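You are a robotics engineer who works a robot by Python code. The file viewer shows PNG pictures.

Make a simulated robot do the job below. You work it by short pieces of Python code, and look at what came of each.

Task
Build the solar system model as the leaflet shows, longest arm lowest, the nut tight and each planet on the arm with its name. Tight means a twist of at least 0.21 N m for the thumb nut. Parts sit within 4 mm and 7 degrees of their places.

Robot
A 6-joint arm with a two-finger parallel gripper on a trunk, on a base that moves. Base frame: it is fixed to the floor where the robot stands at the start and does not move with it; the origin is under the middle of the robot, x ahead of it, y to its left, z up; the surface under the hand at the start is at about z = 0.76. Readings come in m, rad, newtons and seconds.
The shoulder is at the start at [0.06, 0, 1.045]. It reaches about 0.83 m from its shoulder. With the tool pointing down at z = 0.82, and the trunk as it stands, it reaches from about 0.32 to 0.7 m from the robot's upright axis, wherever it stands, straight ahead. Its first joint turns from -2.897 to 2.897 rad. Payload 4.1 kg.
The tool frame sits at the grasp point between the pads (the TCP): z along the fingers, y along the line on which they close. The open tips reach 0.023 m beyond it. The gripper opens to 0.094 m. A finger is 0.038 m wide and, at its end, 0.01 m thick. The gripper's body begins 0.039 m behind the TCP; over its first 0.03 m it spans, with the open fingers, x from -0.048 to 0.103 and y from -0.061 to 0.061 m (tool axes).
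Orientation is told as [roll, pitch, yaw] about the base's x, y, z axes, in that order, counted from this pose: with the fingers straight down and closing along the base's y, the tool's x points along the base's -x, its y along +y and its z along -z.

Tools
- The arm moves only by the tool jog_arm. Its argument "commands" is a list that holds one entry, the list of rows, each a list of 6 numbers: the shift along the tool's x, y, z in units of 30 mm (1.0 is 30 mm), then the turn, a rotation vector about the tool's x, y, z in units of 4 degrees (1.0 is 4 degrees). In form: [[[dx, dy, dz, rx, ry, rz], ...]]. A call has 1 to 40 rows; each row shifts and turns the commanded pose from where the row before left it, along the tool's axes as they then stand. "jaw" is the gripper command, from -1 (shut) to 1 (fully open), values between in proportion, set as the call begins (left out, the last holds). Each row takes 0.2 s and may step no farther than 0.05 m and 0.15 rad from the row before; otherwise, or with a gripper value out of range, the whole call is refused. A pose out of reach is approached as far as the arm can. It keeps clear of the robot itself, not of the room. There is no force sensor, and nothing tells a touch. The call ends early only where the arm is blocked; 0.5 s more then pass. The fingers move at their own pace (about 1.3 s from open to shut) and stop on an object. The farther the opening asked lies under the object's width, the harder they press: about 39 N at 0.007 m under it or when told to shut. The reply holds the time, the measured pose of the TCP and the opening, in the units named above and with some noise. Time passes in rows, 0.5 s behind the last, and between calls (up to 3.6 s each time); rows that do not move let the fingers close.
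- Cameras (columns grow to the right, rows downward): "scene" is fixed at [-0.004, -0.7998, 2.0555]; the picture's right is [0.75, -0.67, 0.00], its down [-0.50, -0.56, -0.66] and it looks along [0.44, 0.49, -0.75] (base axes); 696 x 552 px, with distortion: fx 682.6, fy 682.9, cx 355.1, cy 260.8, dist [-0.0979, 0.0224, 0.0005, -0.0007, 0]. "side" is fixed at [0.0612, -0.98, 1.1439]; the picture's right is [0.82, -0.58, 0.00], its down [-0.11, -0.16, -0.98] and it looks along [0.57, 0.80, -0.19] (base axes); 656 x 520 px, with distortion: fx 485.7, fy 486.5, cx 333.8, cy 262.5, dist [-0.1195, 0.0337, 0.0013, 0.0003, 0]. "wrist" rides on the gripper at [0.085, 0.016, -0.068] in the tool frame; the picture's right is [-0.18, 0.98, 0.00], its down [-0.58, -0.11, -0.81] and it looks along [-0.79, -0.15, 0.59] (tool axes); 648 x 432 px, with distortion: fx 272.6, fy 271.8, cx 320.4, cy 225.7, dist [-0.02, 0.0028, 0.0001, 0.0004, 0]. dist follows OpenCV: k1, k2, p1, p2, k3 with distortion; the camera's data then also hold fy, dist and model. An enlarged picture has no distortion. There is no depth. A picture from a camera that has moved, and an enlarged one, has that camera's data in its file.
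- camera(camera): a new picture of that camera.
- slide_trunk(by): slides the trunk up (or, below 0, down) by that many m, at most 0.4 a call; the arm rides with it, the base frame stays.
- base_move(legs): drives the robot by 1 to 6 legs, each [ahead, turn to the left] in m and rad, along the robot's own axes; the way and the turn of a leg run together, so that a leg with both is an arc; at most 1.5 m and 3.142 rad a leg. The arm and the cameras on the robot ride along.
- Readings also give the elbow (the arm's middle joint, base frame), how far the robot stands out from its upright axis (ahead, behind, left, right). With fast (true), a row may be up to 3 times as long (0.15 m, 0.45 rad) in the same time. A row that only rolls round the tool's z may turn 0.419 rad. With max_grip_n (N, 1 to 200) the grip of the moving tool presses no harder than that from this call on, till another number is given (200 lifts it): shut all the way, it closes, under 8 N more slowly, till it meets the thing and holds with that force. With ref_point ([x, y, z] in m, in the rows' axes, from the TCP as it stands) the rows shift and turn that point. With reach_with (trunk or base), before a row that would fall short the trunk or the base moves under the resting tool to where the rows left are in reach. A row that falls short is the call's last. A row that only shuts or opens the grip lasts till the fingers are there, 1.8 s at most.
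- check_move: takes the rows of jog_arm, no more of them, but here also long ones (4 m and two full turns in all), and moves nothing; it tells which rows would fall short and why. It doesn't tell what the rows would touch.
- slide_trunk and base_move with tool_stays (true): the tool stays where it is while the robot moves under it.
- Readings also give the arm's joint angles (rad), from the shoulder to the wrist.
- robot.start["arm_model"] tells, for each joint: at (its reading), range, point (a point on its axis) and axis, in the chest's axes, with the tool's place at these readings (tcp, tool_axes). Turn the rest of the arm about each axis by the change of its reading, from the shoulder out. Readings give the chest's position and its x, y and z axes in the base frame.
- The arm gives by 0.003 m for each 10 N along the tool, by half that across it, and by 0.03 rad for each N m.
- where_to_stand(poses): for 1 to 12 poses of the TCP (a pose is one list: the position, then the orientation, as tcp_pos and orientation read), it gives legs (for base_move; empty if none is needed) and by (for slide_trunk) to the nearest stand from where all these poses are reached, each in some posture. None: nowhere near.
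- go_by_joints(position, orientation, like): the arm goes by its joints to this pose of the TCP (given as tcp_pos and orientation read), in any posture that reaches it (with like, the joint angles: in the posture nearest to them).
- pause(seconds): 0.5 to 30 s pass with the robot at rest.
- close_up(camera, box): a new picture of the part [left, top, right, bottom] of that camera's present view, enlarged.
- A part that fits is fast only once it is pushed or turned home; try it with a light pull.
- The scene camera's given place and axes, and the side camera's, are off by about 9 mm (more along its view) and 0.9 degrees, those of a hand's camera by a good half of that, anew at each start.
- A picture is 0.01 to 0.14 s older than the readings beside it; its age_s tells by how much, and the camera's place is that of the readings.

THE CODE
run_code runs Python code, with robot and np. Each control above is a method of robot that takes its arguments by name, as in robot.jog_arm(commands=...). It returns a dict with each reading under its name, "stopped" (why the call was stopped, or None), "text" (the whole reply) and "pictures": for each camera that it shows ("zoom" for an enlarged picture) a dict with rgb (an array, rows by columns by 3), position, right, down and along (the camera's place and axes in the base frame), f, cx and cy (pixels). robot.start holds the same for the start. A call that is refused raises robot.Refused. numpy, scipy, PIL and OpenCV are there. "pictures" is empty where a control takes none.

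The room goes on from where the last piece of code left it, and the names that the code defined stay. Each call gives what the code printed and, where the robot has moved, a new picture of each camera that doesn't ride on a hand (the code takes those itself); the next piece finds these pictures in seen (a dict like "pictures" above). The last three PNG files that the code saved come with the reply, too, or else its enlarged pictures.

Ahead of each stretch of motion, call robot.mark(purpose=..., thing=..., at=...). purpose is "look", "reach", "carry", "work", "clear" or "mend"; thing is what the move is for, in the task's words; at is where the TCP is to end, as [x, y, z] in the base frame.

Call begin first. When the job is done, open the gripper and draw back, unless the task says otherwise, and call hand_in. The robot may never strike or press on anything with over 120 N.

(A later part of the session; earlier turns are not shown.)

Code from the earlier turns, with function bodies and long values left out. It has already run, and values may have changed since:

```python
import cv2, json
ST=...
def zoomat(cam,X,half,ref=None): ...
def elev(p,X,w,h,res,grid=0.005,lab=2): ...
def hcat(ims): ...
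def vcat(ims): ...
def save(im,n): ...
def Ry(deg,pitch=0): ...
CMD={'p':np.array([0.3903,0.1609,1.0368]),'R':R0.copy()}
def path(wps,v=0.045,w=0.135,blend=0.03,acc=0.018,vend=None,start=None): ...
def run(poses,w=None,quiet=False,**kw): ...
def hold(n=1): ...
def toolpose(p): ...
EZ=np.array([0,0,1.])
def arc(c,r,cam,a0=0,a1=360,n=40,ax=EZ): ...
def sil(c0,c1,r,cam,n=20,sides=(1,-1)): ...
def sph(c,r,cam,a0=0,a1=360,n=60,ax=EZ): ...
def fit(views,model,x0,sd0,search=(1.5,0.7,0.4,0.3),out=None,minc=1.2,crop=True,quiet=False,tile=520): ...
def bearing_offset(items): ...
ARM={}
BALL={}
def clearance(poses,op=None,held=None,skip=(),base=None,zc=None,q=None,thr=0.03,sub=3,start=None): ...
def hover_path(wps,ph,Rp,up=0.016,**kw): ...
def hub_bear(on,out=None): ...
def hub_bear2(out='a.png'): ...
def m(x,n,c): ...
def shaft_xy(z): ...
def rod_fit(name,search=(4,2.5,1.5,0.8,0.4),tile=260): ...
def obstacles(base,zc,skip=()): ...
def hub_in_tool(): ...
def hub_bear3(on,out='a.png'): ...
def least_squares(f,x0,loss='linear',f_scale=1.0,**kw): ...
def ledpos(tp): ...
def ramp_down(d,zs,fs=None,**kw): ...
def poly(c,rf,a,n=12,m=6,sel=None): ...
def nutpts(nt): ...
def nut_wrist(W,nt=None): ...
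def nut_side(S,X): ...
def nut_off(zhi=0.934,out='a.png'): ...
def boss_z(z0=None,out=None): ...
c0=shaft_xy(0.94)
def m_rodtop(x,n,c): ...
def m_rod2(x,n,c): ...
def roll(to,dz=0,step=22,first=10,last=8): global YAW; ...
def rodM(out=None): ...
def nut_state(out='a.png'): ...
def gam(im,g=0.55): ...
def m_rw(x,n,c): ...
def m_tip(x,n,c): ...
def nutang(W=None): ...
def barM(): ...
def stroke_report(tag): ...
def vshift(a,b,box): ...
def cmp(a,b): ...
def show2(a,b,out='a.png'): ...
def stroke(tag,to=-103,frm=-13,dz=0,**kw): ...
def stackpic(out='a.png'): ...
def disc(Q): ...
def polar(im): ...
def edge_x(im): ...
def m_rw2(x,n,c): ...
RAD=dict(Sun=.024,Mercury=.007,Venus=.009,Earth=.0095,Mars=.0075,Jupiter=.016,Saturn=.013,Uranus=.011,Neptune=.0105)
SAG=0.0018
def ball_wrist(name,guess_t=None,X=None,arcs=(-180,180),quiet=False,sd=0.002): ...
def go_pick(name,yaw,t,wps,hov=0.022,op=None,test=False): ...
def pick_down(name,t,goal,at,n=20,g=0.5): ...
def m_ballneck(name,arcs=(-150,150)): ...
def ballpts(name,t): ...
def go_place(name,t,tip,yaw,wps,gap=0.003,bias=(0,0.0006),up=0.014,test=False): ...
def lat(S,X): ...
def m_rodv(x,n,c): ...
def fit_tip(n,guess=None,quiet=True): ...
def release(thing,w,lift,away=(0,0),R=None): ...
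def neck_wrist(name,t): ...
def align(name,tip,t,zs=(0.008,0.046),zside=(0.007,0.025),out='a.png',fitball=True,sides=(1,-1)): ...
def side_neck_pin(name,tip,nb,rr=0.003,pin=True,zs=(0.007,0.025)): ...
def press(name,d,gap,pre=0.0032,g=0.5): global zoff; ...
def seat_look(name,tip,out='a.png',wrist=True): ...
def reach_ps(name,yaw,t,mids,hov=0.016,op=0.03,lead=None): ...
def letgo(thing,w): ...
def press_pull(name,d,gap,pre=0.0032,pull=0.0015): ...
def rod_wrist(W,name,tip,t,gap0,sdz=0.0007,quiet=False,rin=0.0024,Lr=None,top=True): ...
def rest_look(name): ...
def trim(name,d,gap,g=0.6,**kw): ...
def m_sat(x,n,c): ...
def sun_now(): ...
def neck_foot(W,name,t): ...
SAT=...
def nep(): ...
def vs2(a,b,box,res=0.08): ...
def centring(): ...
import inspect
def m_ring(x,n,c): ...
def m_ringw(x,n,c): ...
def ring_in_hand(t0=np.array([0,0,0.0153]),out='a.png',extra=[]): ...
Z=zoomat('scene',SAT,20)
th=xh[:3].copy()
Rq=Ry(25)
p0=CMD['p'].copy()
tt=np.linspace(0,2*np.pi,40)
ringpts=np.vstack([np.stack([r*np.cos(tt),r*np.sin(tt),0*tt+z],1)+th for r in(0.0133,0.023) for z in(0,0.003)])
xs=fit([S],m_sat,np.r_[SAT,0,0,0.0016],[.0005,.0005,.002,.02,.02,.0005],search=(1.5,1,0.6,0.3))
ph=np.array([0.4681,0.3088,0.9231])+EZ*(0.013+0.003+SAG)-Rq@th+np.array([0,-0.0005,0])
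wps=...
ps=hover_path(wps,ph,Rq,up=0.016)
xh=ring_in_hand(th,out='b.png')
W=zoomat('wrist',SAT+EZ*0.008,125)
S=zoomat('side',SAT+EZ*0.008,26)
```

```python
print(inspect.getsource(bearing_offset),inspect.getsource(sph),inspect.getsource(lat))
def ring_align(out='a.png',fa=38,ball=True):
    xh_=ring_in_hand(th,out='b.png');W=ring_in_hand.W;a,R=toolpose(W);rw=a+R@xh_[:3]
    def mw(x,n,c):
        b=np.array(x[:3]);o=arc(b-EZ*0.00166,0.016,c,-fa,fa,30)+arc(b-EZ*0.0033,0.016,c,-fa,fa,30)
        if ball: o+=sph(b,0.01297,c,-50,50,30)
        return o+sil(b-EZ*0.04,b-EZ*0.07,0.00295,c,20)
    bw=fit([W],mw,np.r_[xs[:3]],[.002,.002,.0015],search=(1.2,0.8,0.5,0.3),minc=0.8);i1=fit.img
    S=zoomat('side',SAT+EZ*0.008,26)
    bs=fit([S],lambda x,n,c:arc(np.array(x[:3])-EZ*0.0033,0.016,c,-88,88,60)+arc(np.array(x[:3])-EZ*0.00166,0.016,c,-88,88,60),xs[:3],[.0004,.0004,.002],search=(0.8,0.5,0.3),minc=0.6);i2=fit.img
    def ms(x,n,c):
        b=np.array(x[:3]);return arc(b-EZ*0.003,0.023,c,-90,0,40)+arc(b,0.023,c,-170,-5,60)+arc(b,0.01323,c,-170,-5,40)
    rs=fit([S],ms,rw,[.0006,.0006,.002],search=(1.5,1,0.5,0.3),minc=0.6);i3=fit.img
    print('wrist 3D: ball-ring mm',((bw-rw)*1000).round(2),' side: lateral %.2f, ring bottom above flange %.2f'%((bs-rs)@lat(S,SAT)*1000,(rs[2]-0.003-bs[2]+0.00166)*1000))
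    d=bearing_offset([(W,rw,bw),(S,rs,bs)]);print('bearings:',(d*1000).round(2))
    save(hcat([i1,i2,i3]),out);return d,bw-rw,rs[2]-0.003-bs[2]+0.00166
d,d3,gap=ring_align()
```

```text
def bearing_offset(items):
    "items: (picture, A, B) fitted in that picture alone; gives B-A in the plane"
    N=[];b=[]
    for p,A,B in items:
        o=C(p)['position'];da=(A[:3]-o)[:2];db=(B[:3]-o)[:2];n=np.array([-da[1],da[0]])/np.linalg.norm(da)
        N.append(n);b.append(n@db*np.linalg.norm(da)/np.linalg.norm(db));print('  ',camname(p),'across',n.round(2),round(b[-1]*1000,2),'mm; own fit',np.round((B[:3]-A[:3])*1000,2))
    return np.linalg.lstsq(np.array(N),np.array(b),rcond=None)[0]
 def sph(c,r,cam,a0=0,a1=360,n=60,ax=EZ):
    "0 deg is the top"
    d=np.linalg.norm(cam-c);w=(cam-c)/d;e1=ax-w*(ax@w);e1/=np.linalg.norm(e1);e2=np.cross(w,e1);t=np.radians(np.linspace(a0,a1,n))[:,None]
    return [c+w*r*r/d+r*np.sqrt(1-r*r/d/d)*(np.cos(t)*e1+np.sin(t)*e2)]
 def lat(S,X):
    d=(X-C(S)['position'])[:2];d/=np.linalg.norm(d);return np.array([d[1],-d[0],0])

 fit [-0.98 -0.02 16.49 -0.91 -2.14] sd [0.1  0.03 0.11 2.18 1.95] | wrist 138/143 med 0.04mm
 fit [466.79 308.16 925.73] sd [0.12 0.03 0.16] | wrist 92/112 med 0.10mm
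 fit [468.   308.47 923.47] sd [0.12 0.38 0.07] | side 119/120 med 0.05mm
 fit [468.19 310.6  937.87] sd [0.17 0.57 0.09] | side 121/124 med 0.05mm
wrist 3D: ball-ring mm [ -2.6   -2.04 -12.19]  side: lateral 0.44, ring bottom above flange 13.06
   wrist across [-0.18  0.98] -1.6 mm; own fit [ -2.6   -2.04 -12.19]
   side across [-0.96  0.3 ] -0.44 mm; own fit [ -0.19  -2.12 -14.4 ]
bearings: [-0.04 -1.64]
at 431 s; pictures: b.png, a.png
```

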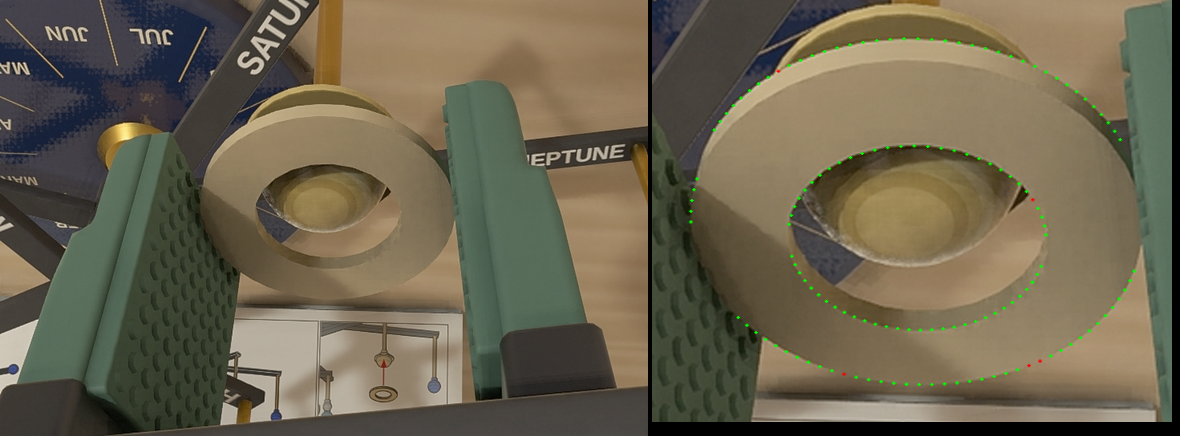

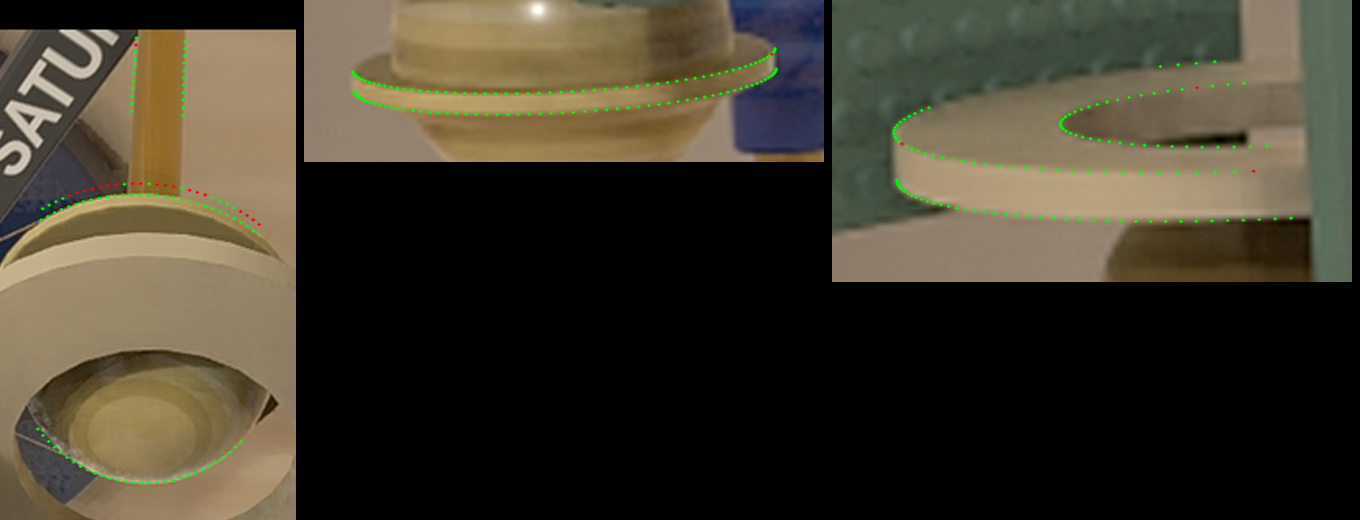

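```python
def ring_align(d0=(0,0),out='a.png',fa=38,ball=True,flange=True):
    xh_=ring_in_hand(th,out='b.png');W=ring_in_hand.W;a,R=toolpose(W);rw=a+R@xh_[:3]
    S=zoomat('side',SAT+EZ*0.008,26)
    bs=fit([S],lambda x,n,c:arc(np.array(x[:3])-EZ*0.0033,0.016,c,-88,88,60)+arc(np.array(x[:3])-EZ*0.00166,0.016,c,-88,88,60),np.r_[xs[:2],0.9234],[.0004,.0004,.002],search=(0.8,0.5,0.3),minc=0.6);i2=fit.img
    def ms(x,n,c):
        b=np.array(x[:3]);return arc(b-EZ*0.003,0.023,c,-90,0,40)+arc(b,0.023,c,-170,-5,60)
    rs=fit([S],ms,np.r_[bs[:2]-np.array(d0),rw[2]],[.0004,.0004,.002],search=(1.5,1,0.5,0.3),minc=0.6);i3=fit.img
    def mw(x,n,c):
        b=np.array(x[:3]);o=[]
        if flange: o+=arc(b-EZ*0.00166,0.016,c,-fa,fa,30)+arc(b-EZ*0.0033,0.016,c,-fa,fa,30)
        if ball: o+=sph(b,0.01297,c,-45,45,30)
        return o+sil(b-EZ*0.035,b-EZ*0.07,0.00295,c,20)
    bw=fit([W],mw,rw+np.r_[d0,bs[2]-rs[2]],[.002,.002,.00005],search=(0.7,0.5,0.3),minc=0.8);i1=fit.img
    print('wrist 3D: ball-ring mm',((bw-rw)*1000).round(2),' side: lateral %.2f, ring bottom above flange %.2f'%((bs-rs)@lat(S,SAT)*1000,(rs[2]-0.003-bs[2]+0.00166)*1000))
    d=bearing_offset([(W,rw,bw),(S,rs,bs)]);print('bearings:',(d*1000).round(2))
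    save(hcat([i1,i2,i3]),out);return d,bw-rw,rs[2]-0.003-bs[2]+0.00166
d,d3,gap=ring_align(d)
```

```text
fit [-1.   -0.03 16.51 -1.3  -2.08] sd [0.1  0.03 0.11 2.19 1.95] | wrist 139/143 med 0.04mm
 fit [468.   308.47 923.47] sd [0.12 0.38 0.07] | side 119/120 med 0.05mm
 fit [468.02 310.14 937.96] sd [0.12 0.38 0.06] | side 84/86 med 0.06mm
 fit [469.46 308.71 923.36] sd [0.04 0.03 0.05] | wrist 116/117 med 0.06mm
wrist 3D: ball-ring mm [  0.04  -1.5  -14.54]  side: lateral 0.48, ring bottom above flange 13.15
   wrist across [-0.18  0.98] -1.48 mm; own fit [  0.04  -1.5  -14.54]
   side across [-0.96  0.3 ] -0.48 mm; own fit [ -0.02  -1.67 -14.49]
bearings: [ 0.04 -1.5 ]
at 431 s; pictures: b.png, a.png
```

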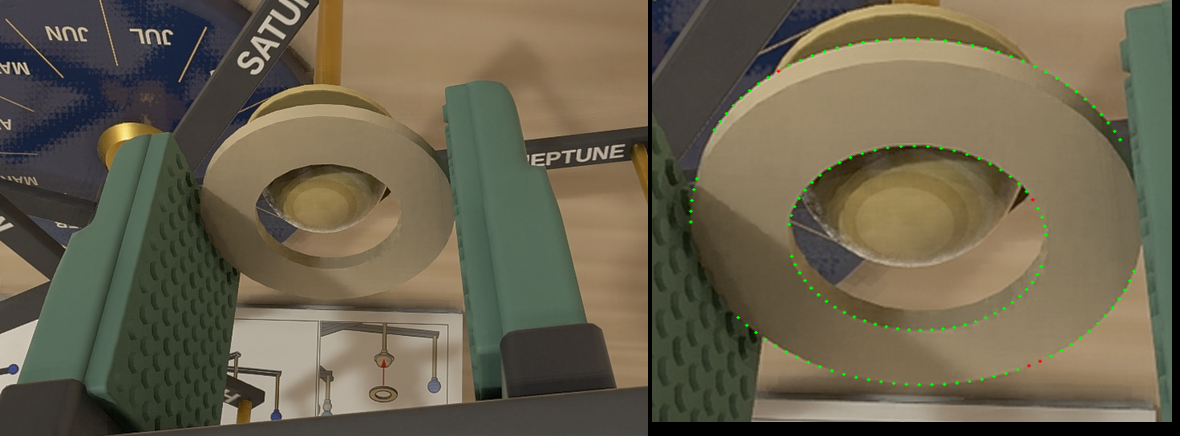

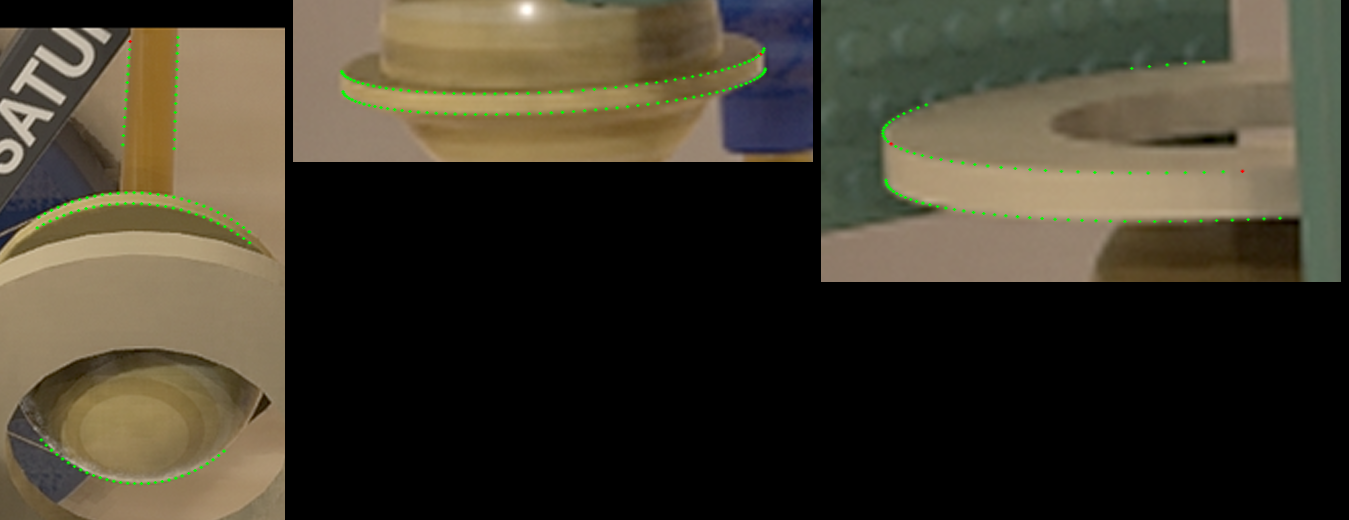

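```python
ramp_down(d*0.7,[0.002,0.0045,0.0065],fs=[0.6,1,1])
d,d3,gap=ring_align((0,0),flange=False)
Lz=zoomat('scene',np.array([0.80,0.22,0.86]),90)
save(Lz['rgb'],'c.png')
```

```text
t 431.9 tcp [0.4669 0.3074 0.95  ] ori [-0.17  0.06 24.69] open 0.0453 | off mm [-0.5  0.5 -0.8] mrad [-3.1 -0.4 -5.3] | q [0.49, 0.372, 0.0, 1.883, -0.003, 0.885, 0.168] chest [0.0831, 0.0121, 1.0337] base [0.0827, 0.0143, 1.088] stopped None
 fit [-1.04 -0.03 16.57 -2.64 -0.02] sd [0.09 0.03 0.11 2.18 1.89] | wrist 136/143 med 0.04mm
 fit [467.99 308.5  923.48] sd [0.12 0.38 0.07] | side 110/117 med 0.05mm
 fit [468.2  308.46 933.  ] sd [0.12 0.38 0.07] | side 84/86 med 0.03mm
 fit [467.58 308.12 923.92] sd [0.08 0.03 0.05] | wrist 55/63 med 0.06mm
wrist 3D: ball-ring mm [-0.36  0.14 -9.52]  side: lateral -0.21, ring bottom above flange 8.18
   wrist across [-0.18  0.98] 0.2 mm; own fit [-0.36  0.14 -9.52]
   side across [-0.96  0.3 ] 0.21 mm; own fit [-0.21  0.04 -9.52]
bearings: [-0.17  0.17]
at 432 s; pictures: scene, side, b.png, a.png, c.png
```

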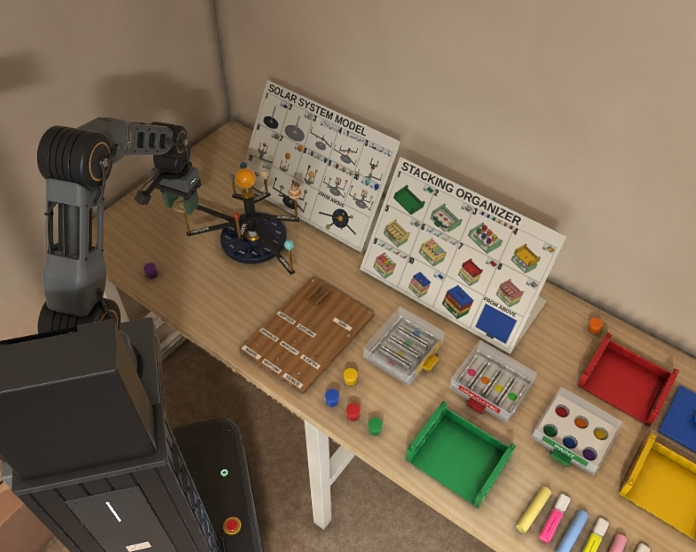

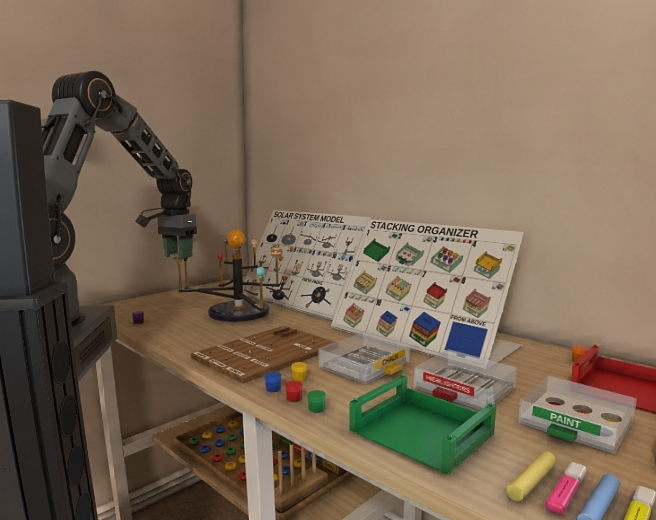

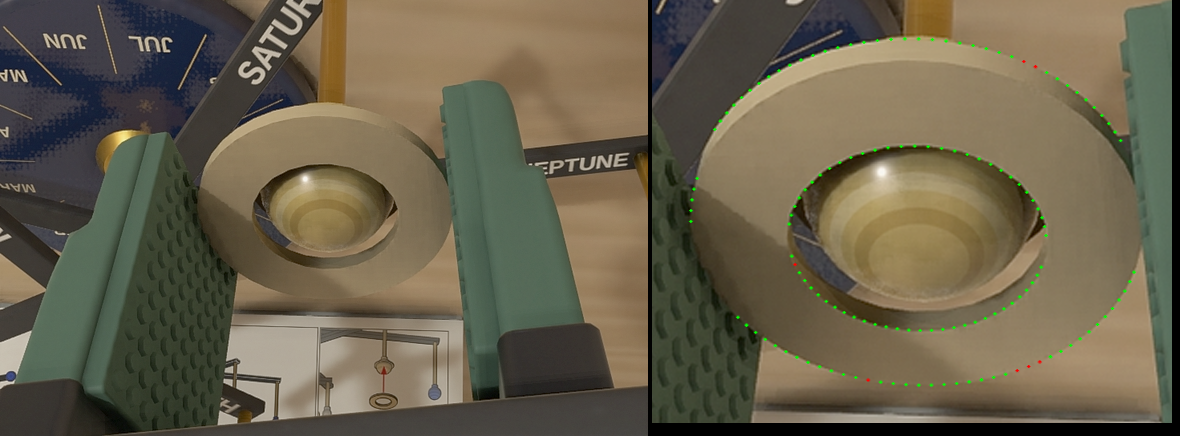

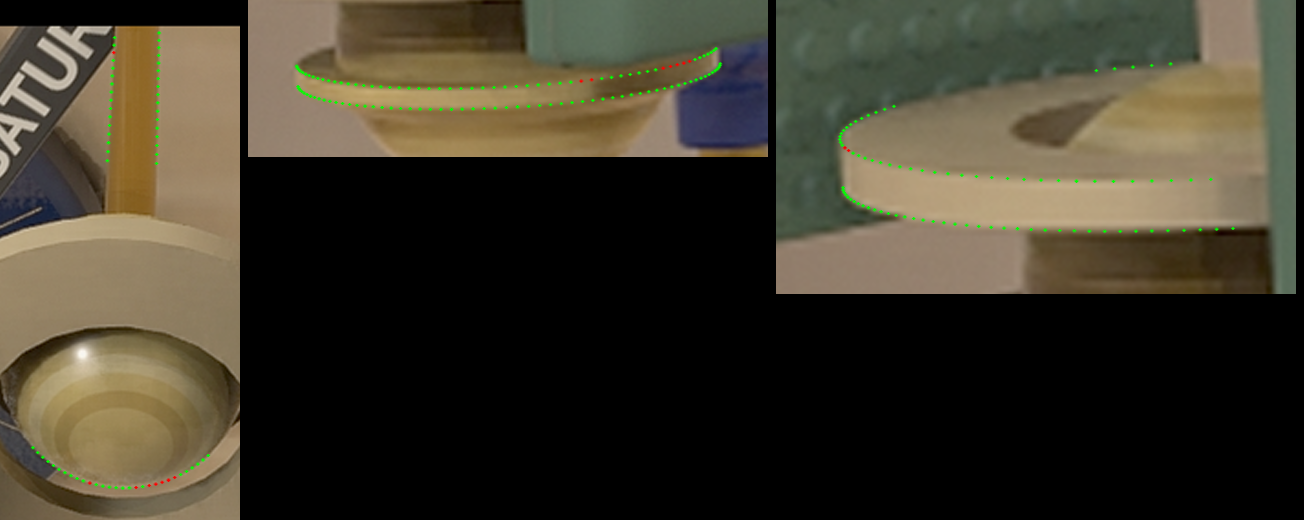

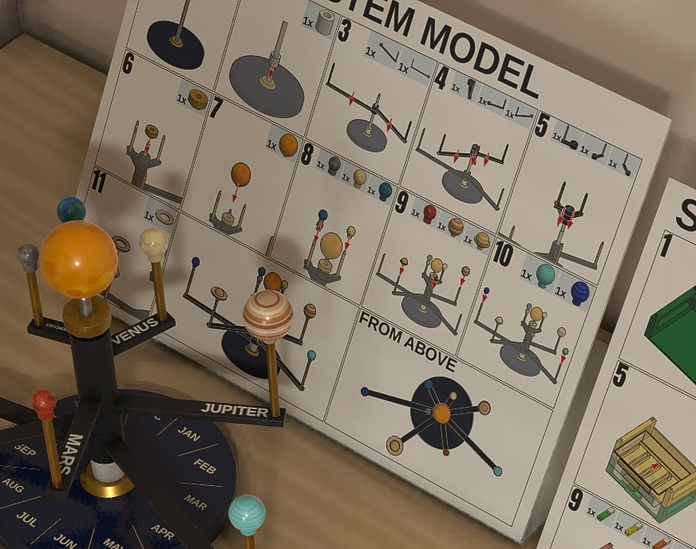

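```python
z_touch=CMD['p'][2]-gap
robot.mark(purpose='work',thing='ring',at=[float(v) for v in CMD['p']-EZ*(gap+SAG)])
T=gap+0.0035;n=6
ramp_down(d*0.4,list(T*np.arange(1,n+1)/n),fs=[0.5,1,1,1,1,1])
def ring_state():
    xh_=ring_in_hand(th,out='b.png')
    S=zoomat('side',SAT,26);W=ring_in_hand.W;a,R=toolpose(W);rw=a+R@xh_[:3]
    def ms(x,n,c):
        b=np.array(x[:3]);return arc(b-EZ*0.003,0.023,c,-90,0,40)+arc(b,0.023,c,-90,-5,40)
    rs=fit([S],ms,np.r_[xs[:2],rw[2]],[.0004,.0004,.002],search=(1.5,1,0.5,0.3),minc=0.6)
    print('ring top %.2f; free would be %.2f'%(rs[2]*1000,(0.9248+CMD['p'][2]-z_touch)*1000))
    save(hcat([gam(elev(S,SAT-EZ*0.003,0.06,0.044,0.00007,grid=0.001,lab=5),0.7),fit.img]),'a.png')
ring_state()
```

```text
t 433.4 tcp [0.4675 0.3078 0.9403] ori [ 0.   -0.06 24.81] open 0.0453 | off mm [0.2 0.9 1.2] mrad [ 0.4 -0.9 -3.3] | q [0.492, 0.389, 0.0, 1.892, 0.0, 0.86, 0.166] chest [0.0825, 0.0118, 1.0341] base [0.0827, 0.0143, 1.088] stopped None
 fit [-1.06 -0.03 16.65 -0.79 -0.1 ] sd [0.1  0.03 0.11 2.2  1.94] | wrist 124/143 med 0.04mm
 fit [467.62 308.56 924.08] sd [0.12 0.38 0.07] | side 78/80 med 0.04mm
ring top 924.08; free would be 921.30
at 433 s; pictures: scene, side, b.png, a.png
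```

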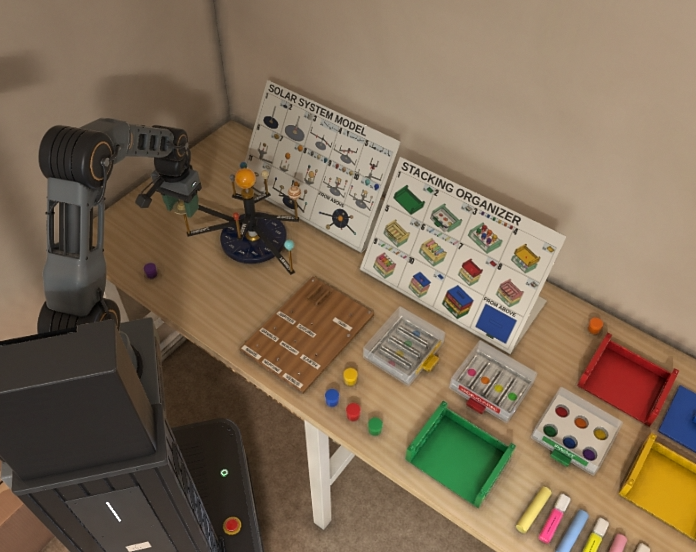

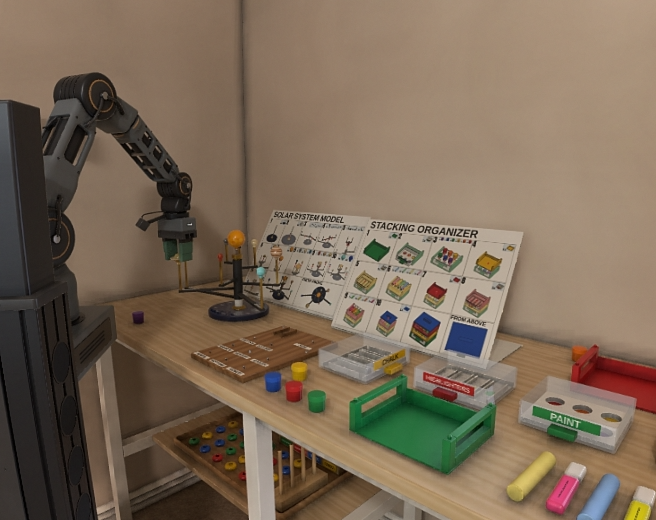

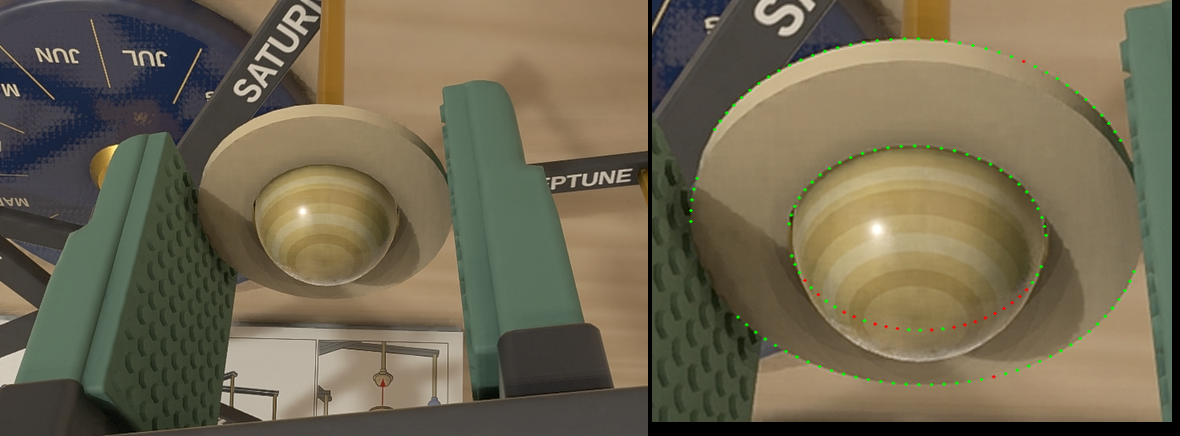

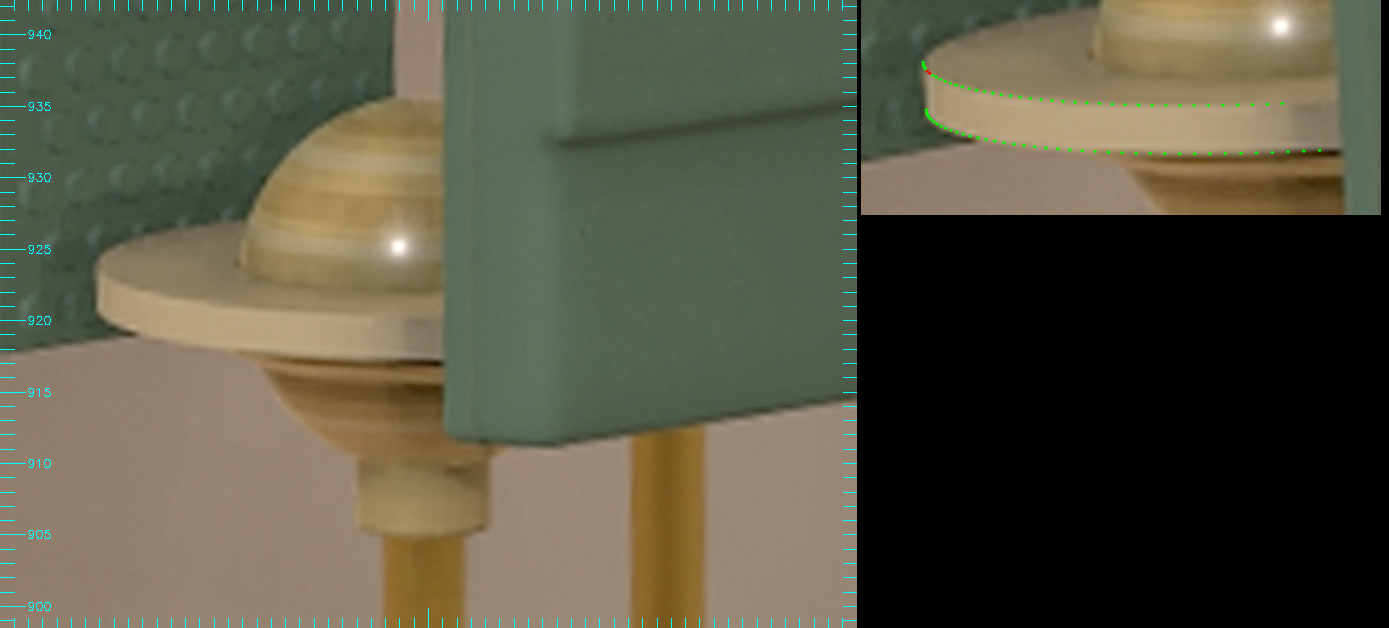

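```python
ramp_down([0,0],[-0.002,-0.004,-0.005])
ring_state()
S=zoomat('side',SAT,26)
nk=fit([S],lambda x,n,c:arc(np.array(x[:3]),0.0045,c,-80,80,40),np.r_[xs[:2],0.9063],[.0004,.0004,.002],search=(1,0.5,0.3),minc=0.5)
save(fit.img,'c.png')
```

```text
t 434.2 tcp [0.4663 0.3061 0.9422] ori [ 0.   -0.06 24.69] open 0.0453 | off mm [-1.  -0.8 -1.9] mrad [ 0.4 -0.9 -5.3] | q [0.492, 0.386, 0.0, 1.89, 0.0, 0.866, 0.166] chest [0.083, 0.012, 1.0338] base [0.0827, 0.0143, 1.088] stopped None
 fit [-1.07 -0.04 16.65 -1.92  0.05] sd [0.1  0.03 0.12 2.23 1.93] | wrist 126/143 med 0.04mm
 fit [467.89 308.48 924.89] sd [0.12 0.38 0.07] | side 79/80 med 0.04mm
ring top 924.89; free would be 926.30
 fit [468.12 308.41 906.49] sd [0.16 0.38 0.08] | side 40/40 med 0.14mm
at 434 s; pictures: scene, side, b.png, a.png, c.png
```

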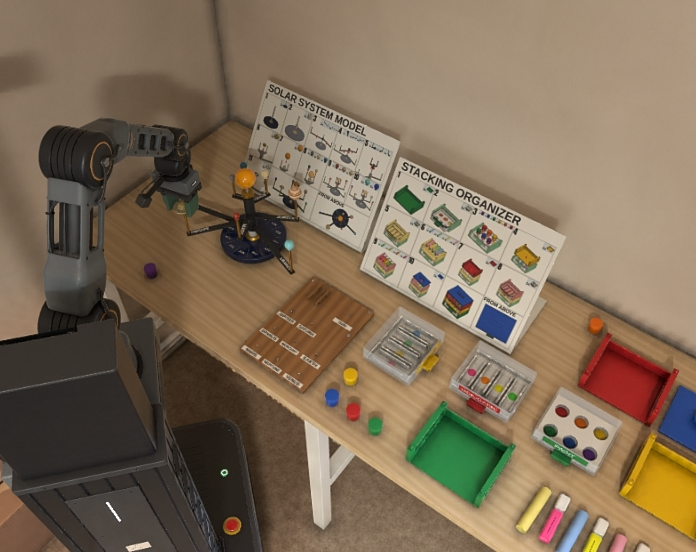

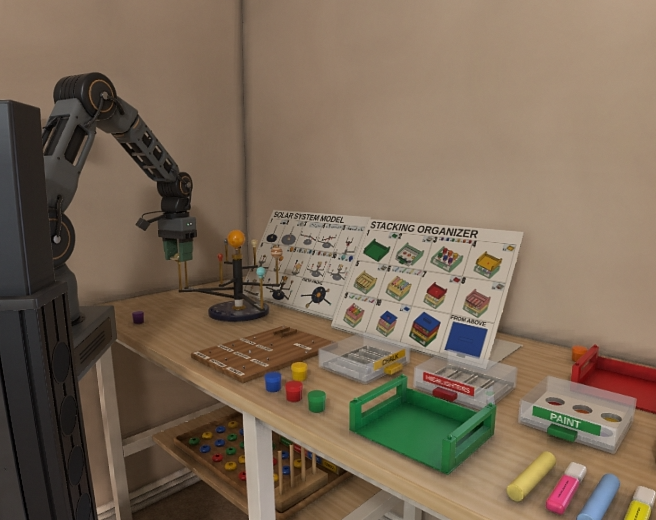

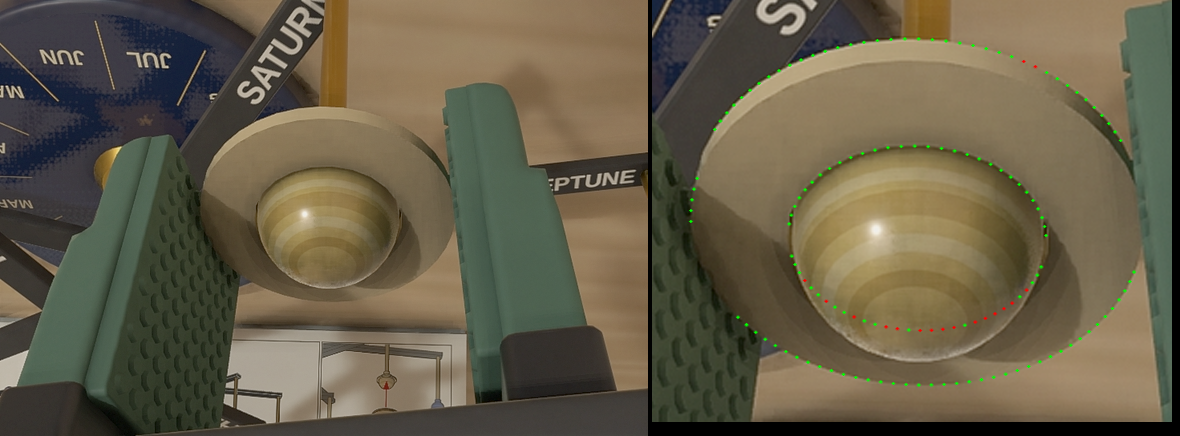

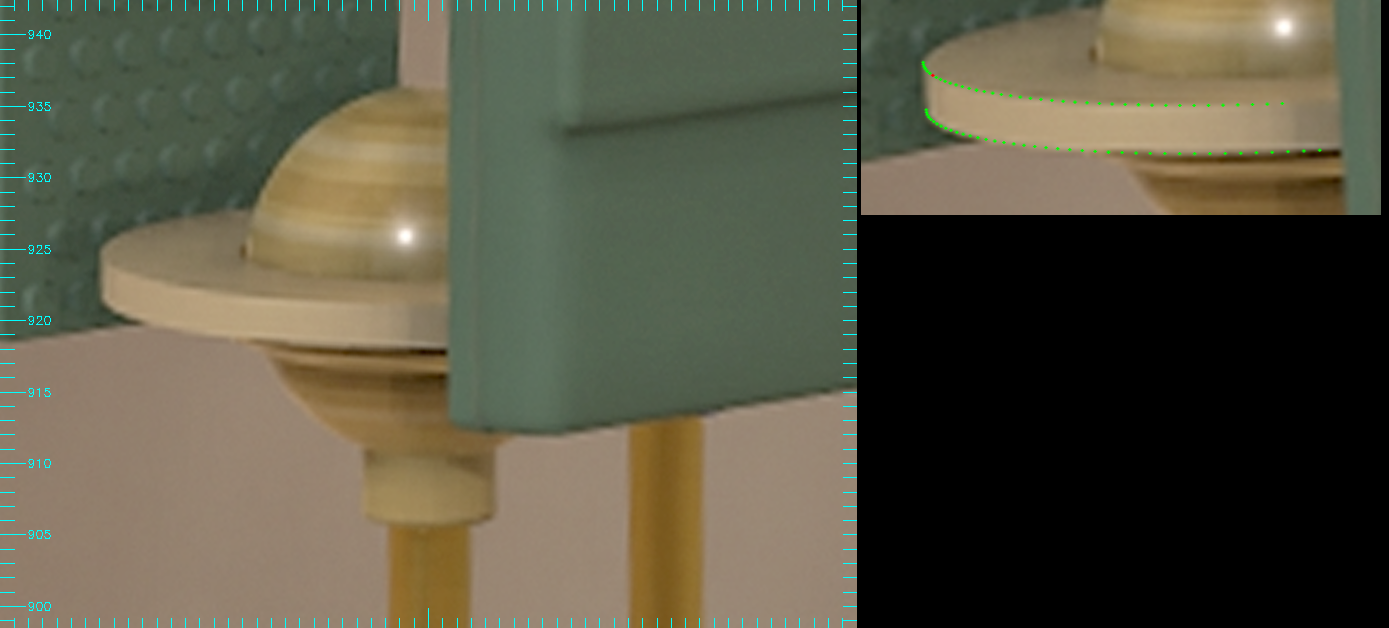

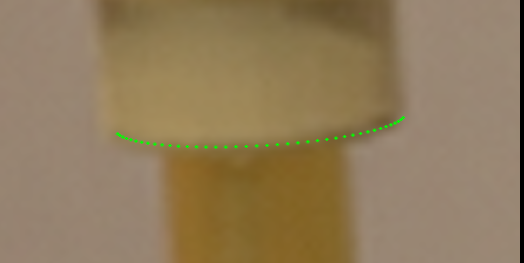

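```python
def ring_conc():
    X=ST['pos']+ST['R']@th;W=zoomat('wrist',X,85);a,R=toolpose(W);u=-R[:,2]
    r1=fit([W],lambda x,n,c:arc(a+R@np.array(x[:3]),0.01323,c,-80,80,60,ax=u)+arc(a+R@np.array(x[:3]),0.023,c,-50,50,40,ax=u)+arc(a+R@np.array(x[:3]),0.023,c,110,250,40,ax=u),[-0.00105,0,0.01663],[.0005,.0005,.00003],search=(0.4,0.3,0.2),tile=700);i1=fit.img
    b1=fit([W],lambda x,n,c:sph(a+R@np.array(x[:3]),0.01297,c,-65,65,80),[-0.00105,0,0.01663+0.00134],[.0005,.0005,.00003],search=(0.5,0.3,0.2),minc=0.6,tile=600);i2=fit.img
    print('ball - ring in tool',((b1-r1)*1000).round(2));save(hcat([i1,i2]),'a.png');save(cv2.resize(gam(W['rgb'],0.8),None,fx=2,fy=2,interpolation=cv2.INTER_CUBIC),'b.png')
ring_conc()
```

```text
fit [-1.09 -0.01 16.61] sd [0.03 0.02 0.03] | wrist 134/137 med 0.05mm
 fit [-1.07  0.01 17.97] sd [0.04 0.02 0.03] | wrist 80/80 med 0.01mm
ball - ring in tool [0.02 0.02 1.36]
at 434 s; pictures: a.png, b.png
```

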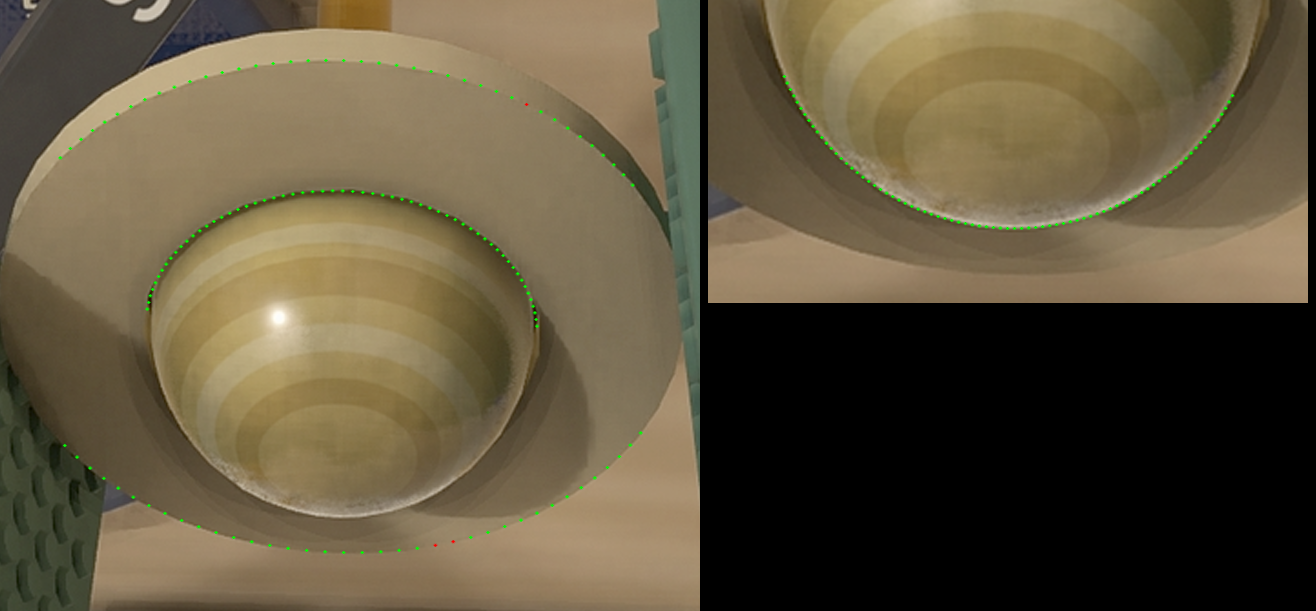

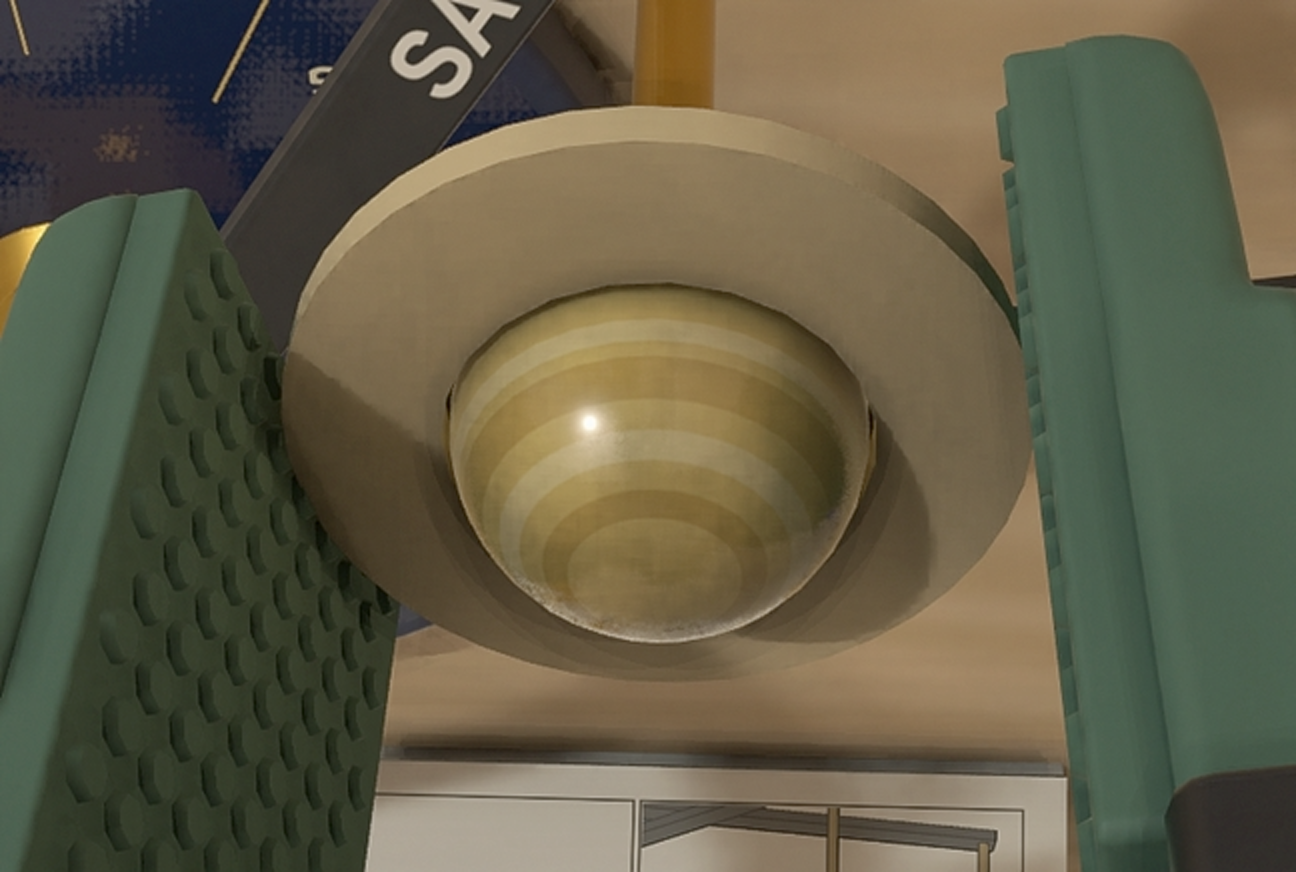

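```python
p0=CMD['p'].copy();pe=np.array([0.405,0.30,1.05])
ps=path([(p0+EZ*0.06,CMD['R']),(pe,CMD['R'])],v=0.04,acc=0.012,blend=0.025)
clearance(ps,op=0.07)
robot.mark(purpose='clear',thing='ring',at=[float(v) for v in pe])
run(hold(1),w=0.07,quiet=True);run(ps)
cM=np.array([0.585,0.25,0.88])
S=zoomat('side',cM,75);Z=zoomat('scene',cM,90)
save(hcat([gam(S['rgb'],0.8),gam(Z['rgb'],0.8)]),'a.png')
W=robot.camera(camera='wrist')['pictures']['wrist'];save(cv2.resize(gam(W['rgb'],0.8),None,fx=2,fy=2,interpolation=cv2.INTER_CUBIC),'b.png')
```

```text
IK err 0.0000 qmin [ 0.41  0.07  0.    1.85 -0.    0.9   0.16] qmax [0.49 0.36 0.   1.96 0.   1.11 0.24]
  near: fingers-Saturn 17.2@0
t 436.9 tcp [0.4042 0.3005 1.0496] ori [-0.06 -0.06 24.69] open 0.0704 | off mm [-0.8  0.5 -0.4] mrad [-0.5 -1.3 -5.3] | q [0.414, 0.072, 0.0, 1.958, -0.002, 1.112, 0.243] chest [0.0833, 0.0124, 1.0351] base [0.0827, 0.0143, 1.088] stopped None
at 437 s; pictures: scene, side, a.png, b.png
```

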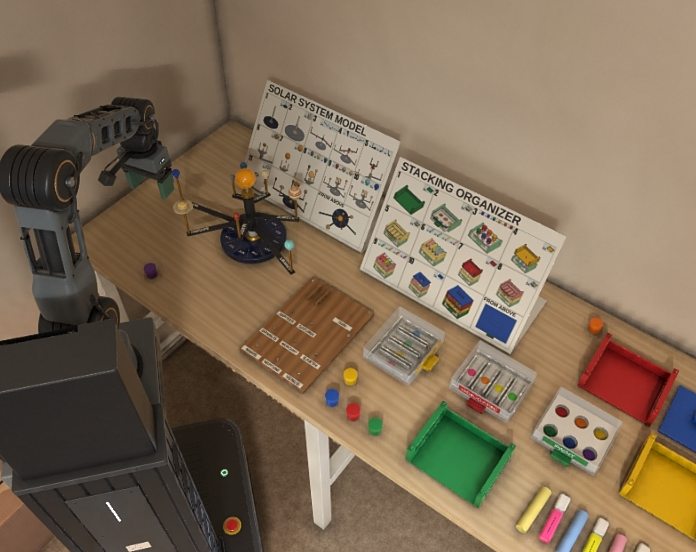

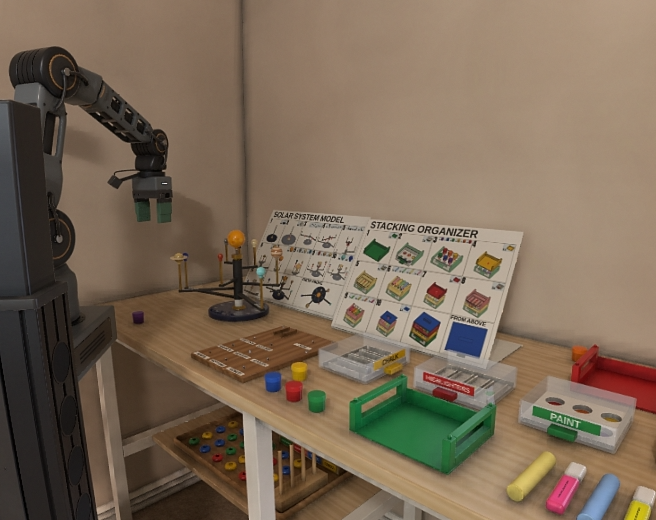

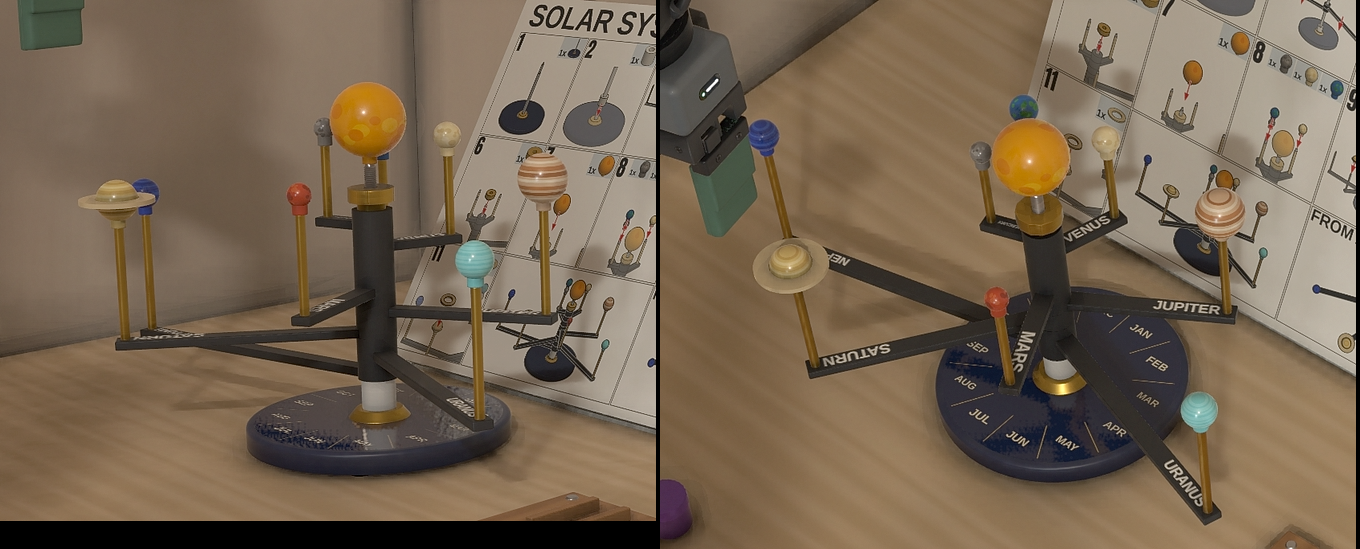

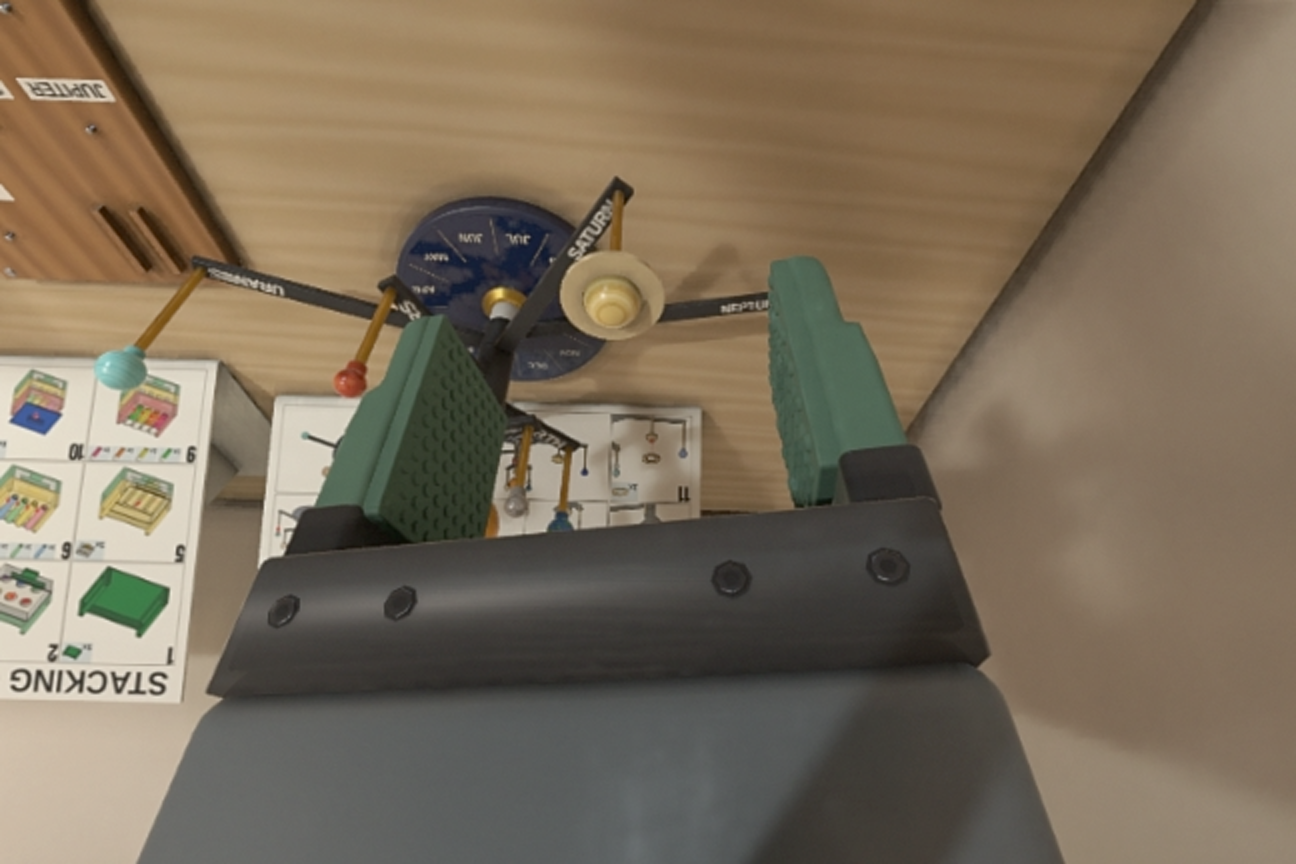

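```python
tiles=[];FIN={}
for n,(X,r) in BALL.items():
    r=RAD[n];S=zoomat('side',X,24);Z=zoomat('scene',X,22)
    vs=[Z] if n=='Earth' else [S,Z]
    x=fit(vs,lambda x,nm,c:sph(np.array(x[:3]),r-0.00003,c,-100 if n!='Saturn' else -60,100 if n!='Saturn' else 60,60),X,[.001]*3,search=(1.5,0.8,0.4),minc=0.7,quiet=True);FIN[n]=x
    v=x[:2]-c0[:2];print('%-8s'%n,(x*1000).round(1),'radius %.1f dir %.1f'%(np.linalg.norm(v)*1000,np.degrees(np.arctan2(v[1],v[0]))))
    t_=gam(elev(S,x-EZ*(r*0.4+0.003),0.052,0.052 if n!='Sun' else 0.075,0.00015 if n!='Sun' else 0.000216,grid=0.001,lab=10),0.7);tiles.append(t_)
save(vcat([hcat(tiles[:5]),hcat(tiles[5:])]),'a.png')
A=robot.start['pictures']['scene']['rgb'];B=robot.camera(camera='scene')['pictures']['scene']['rgb']
save(hcat([A,B]),'b.png')
S=zoomat('side',np.r_[c0[:2],0.87],55)
save(gam(elev(S,np.r_[c0[:2],0.868],0.12,0.2,0.0002,grid=0.005,lab=10),0.55),'c.png')
print({k:v for k,v in ARM.items()})
```

```text
Sun      [610.8 246.6 969.4] radius 0.2 dir -101.4
Mercury  [594.1 278.  961.7] radius 35.3 dir 118.1
Venus    [663.4 242.3 955.4] radius 52.8 dir -4.8
Earth    [647.1 308.5 946.4] radius 71.6 dir 59.6
Mars     [539.8 190.  935.4] radius 91.0 dir -141.4
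Jupiter  [688.5 160.4 935.4] radius 116.2 dir -48.0
Saturn   [467.6 307.8 923.5] radius 155.7 dir 156.9
Uranus   [587.3  55.7 912.6] radius 192.5 dir -97.0
Neptune  [529.  444.1 902.6] radius 213.6 dir 112.5
{'Neptune': {'hub': array([0.6108, 0.2468, 0.8137]), 'yaw': np.float64(1.9598682894001906), 'L': np.float64(0.2140206523146707), 'H': np.float64(0.0931703160002077), 'droop': 0}, 'Uranus': {'hub': array([0.6108, 0.2468, 0.8277]), 'yaw': np.float64(-1.7013538015694523), 'L': np.float64(0.19177745413279224), 'H': 0.0882, 'droop': 0}, 'Saturn': {'hub': array([0.6108, 0.2468, 0.8417]), 'yaw': np.float64(2.7262042916151428), 'L': 0.1556, 'H': 0.0832, 'droop': 0}, 'Jupiter': {'hub': array([0.6108, 0.2468, 0.8557]), 'yaw': np.float64(-0.8453632233031678), 'L': np.float64(0.11629354238435693), 'H': np.float64(0.07816231171713289), 'droop': 0}, 'Mars': {'hub': array([0.6108, 0.2468, 0.8697]), 'yaw': np.float64(-2.474215860623847), 'L': np.float64(0.09116974361657623), 'H': np.float64(0.07359666223316758), 'droop': 0}, 'Earth': {'hub': array([0.6108, 0.2468, 0.8837]), 'yaw': np.float64(1.0349802464326374), 'L': 0.071, 'H': np.float64(0.06804963312273177), 'droop': 0}, 'Venus': {'hub': array([0.6108, 0.2468, 0.8977]), 'yaw': np.float64(-0.08531793324944957), 'L': np.float64(0.05270194398757831), 'H': np.float64(0.06307473221395171), 'droop': 0}, 'Mercury': {'hub': array([0.6108, 0.2468, 0.9117]), 'yaw': np.float64(2.059488517353309), 'L': 0.0357, 'H': np.float64(0.05838210559072682), 'droop': 0}}
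at 437 s; pictures: a.png, b.png, c.png
```

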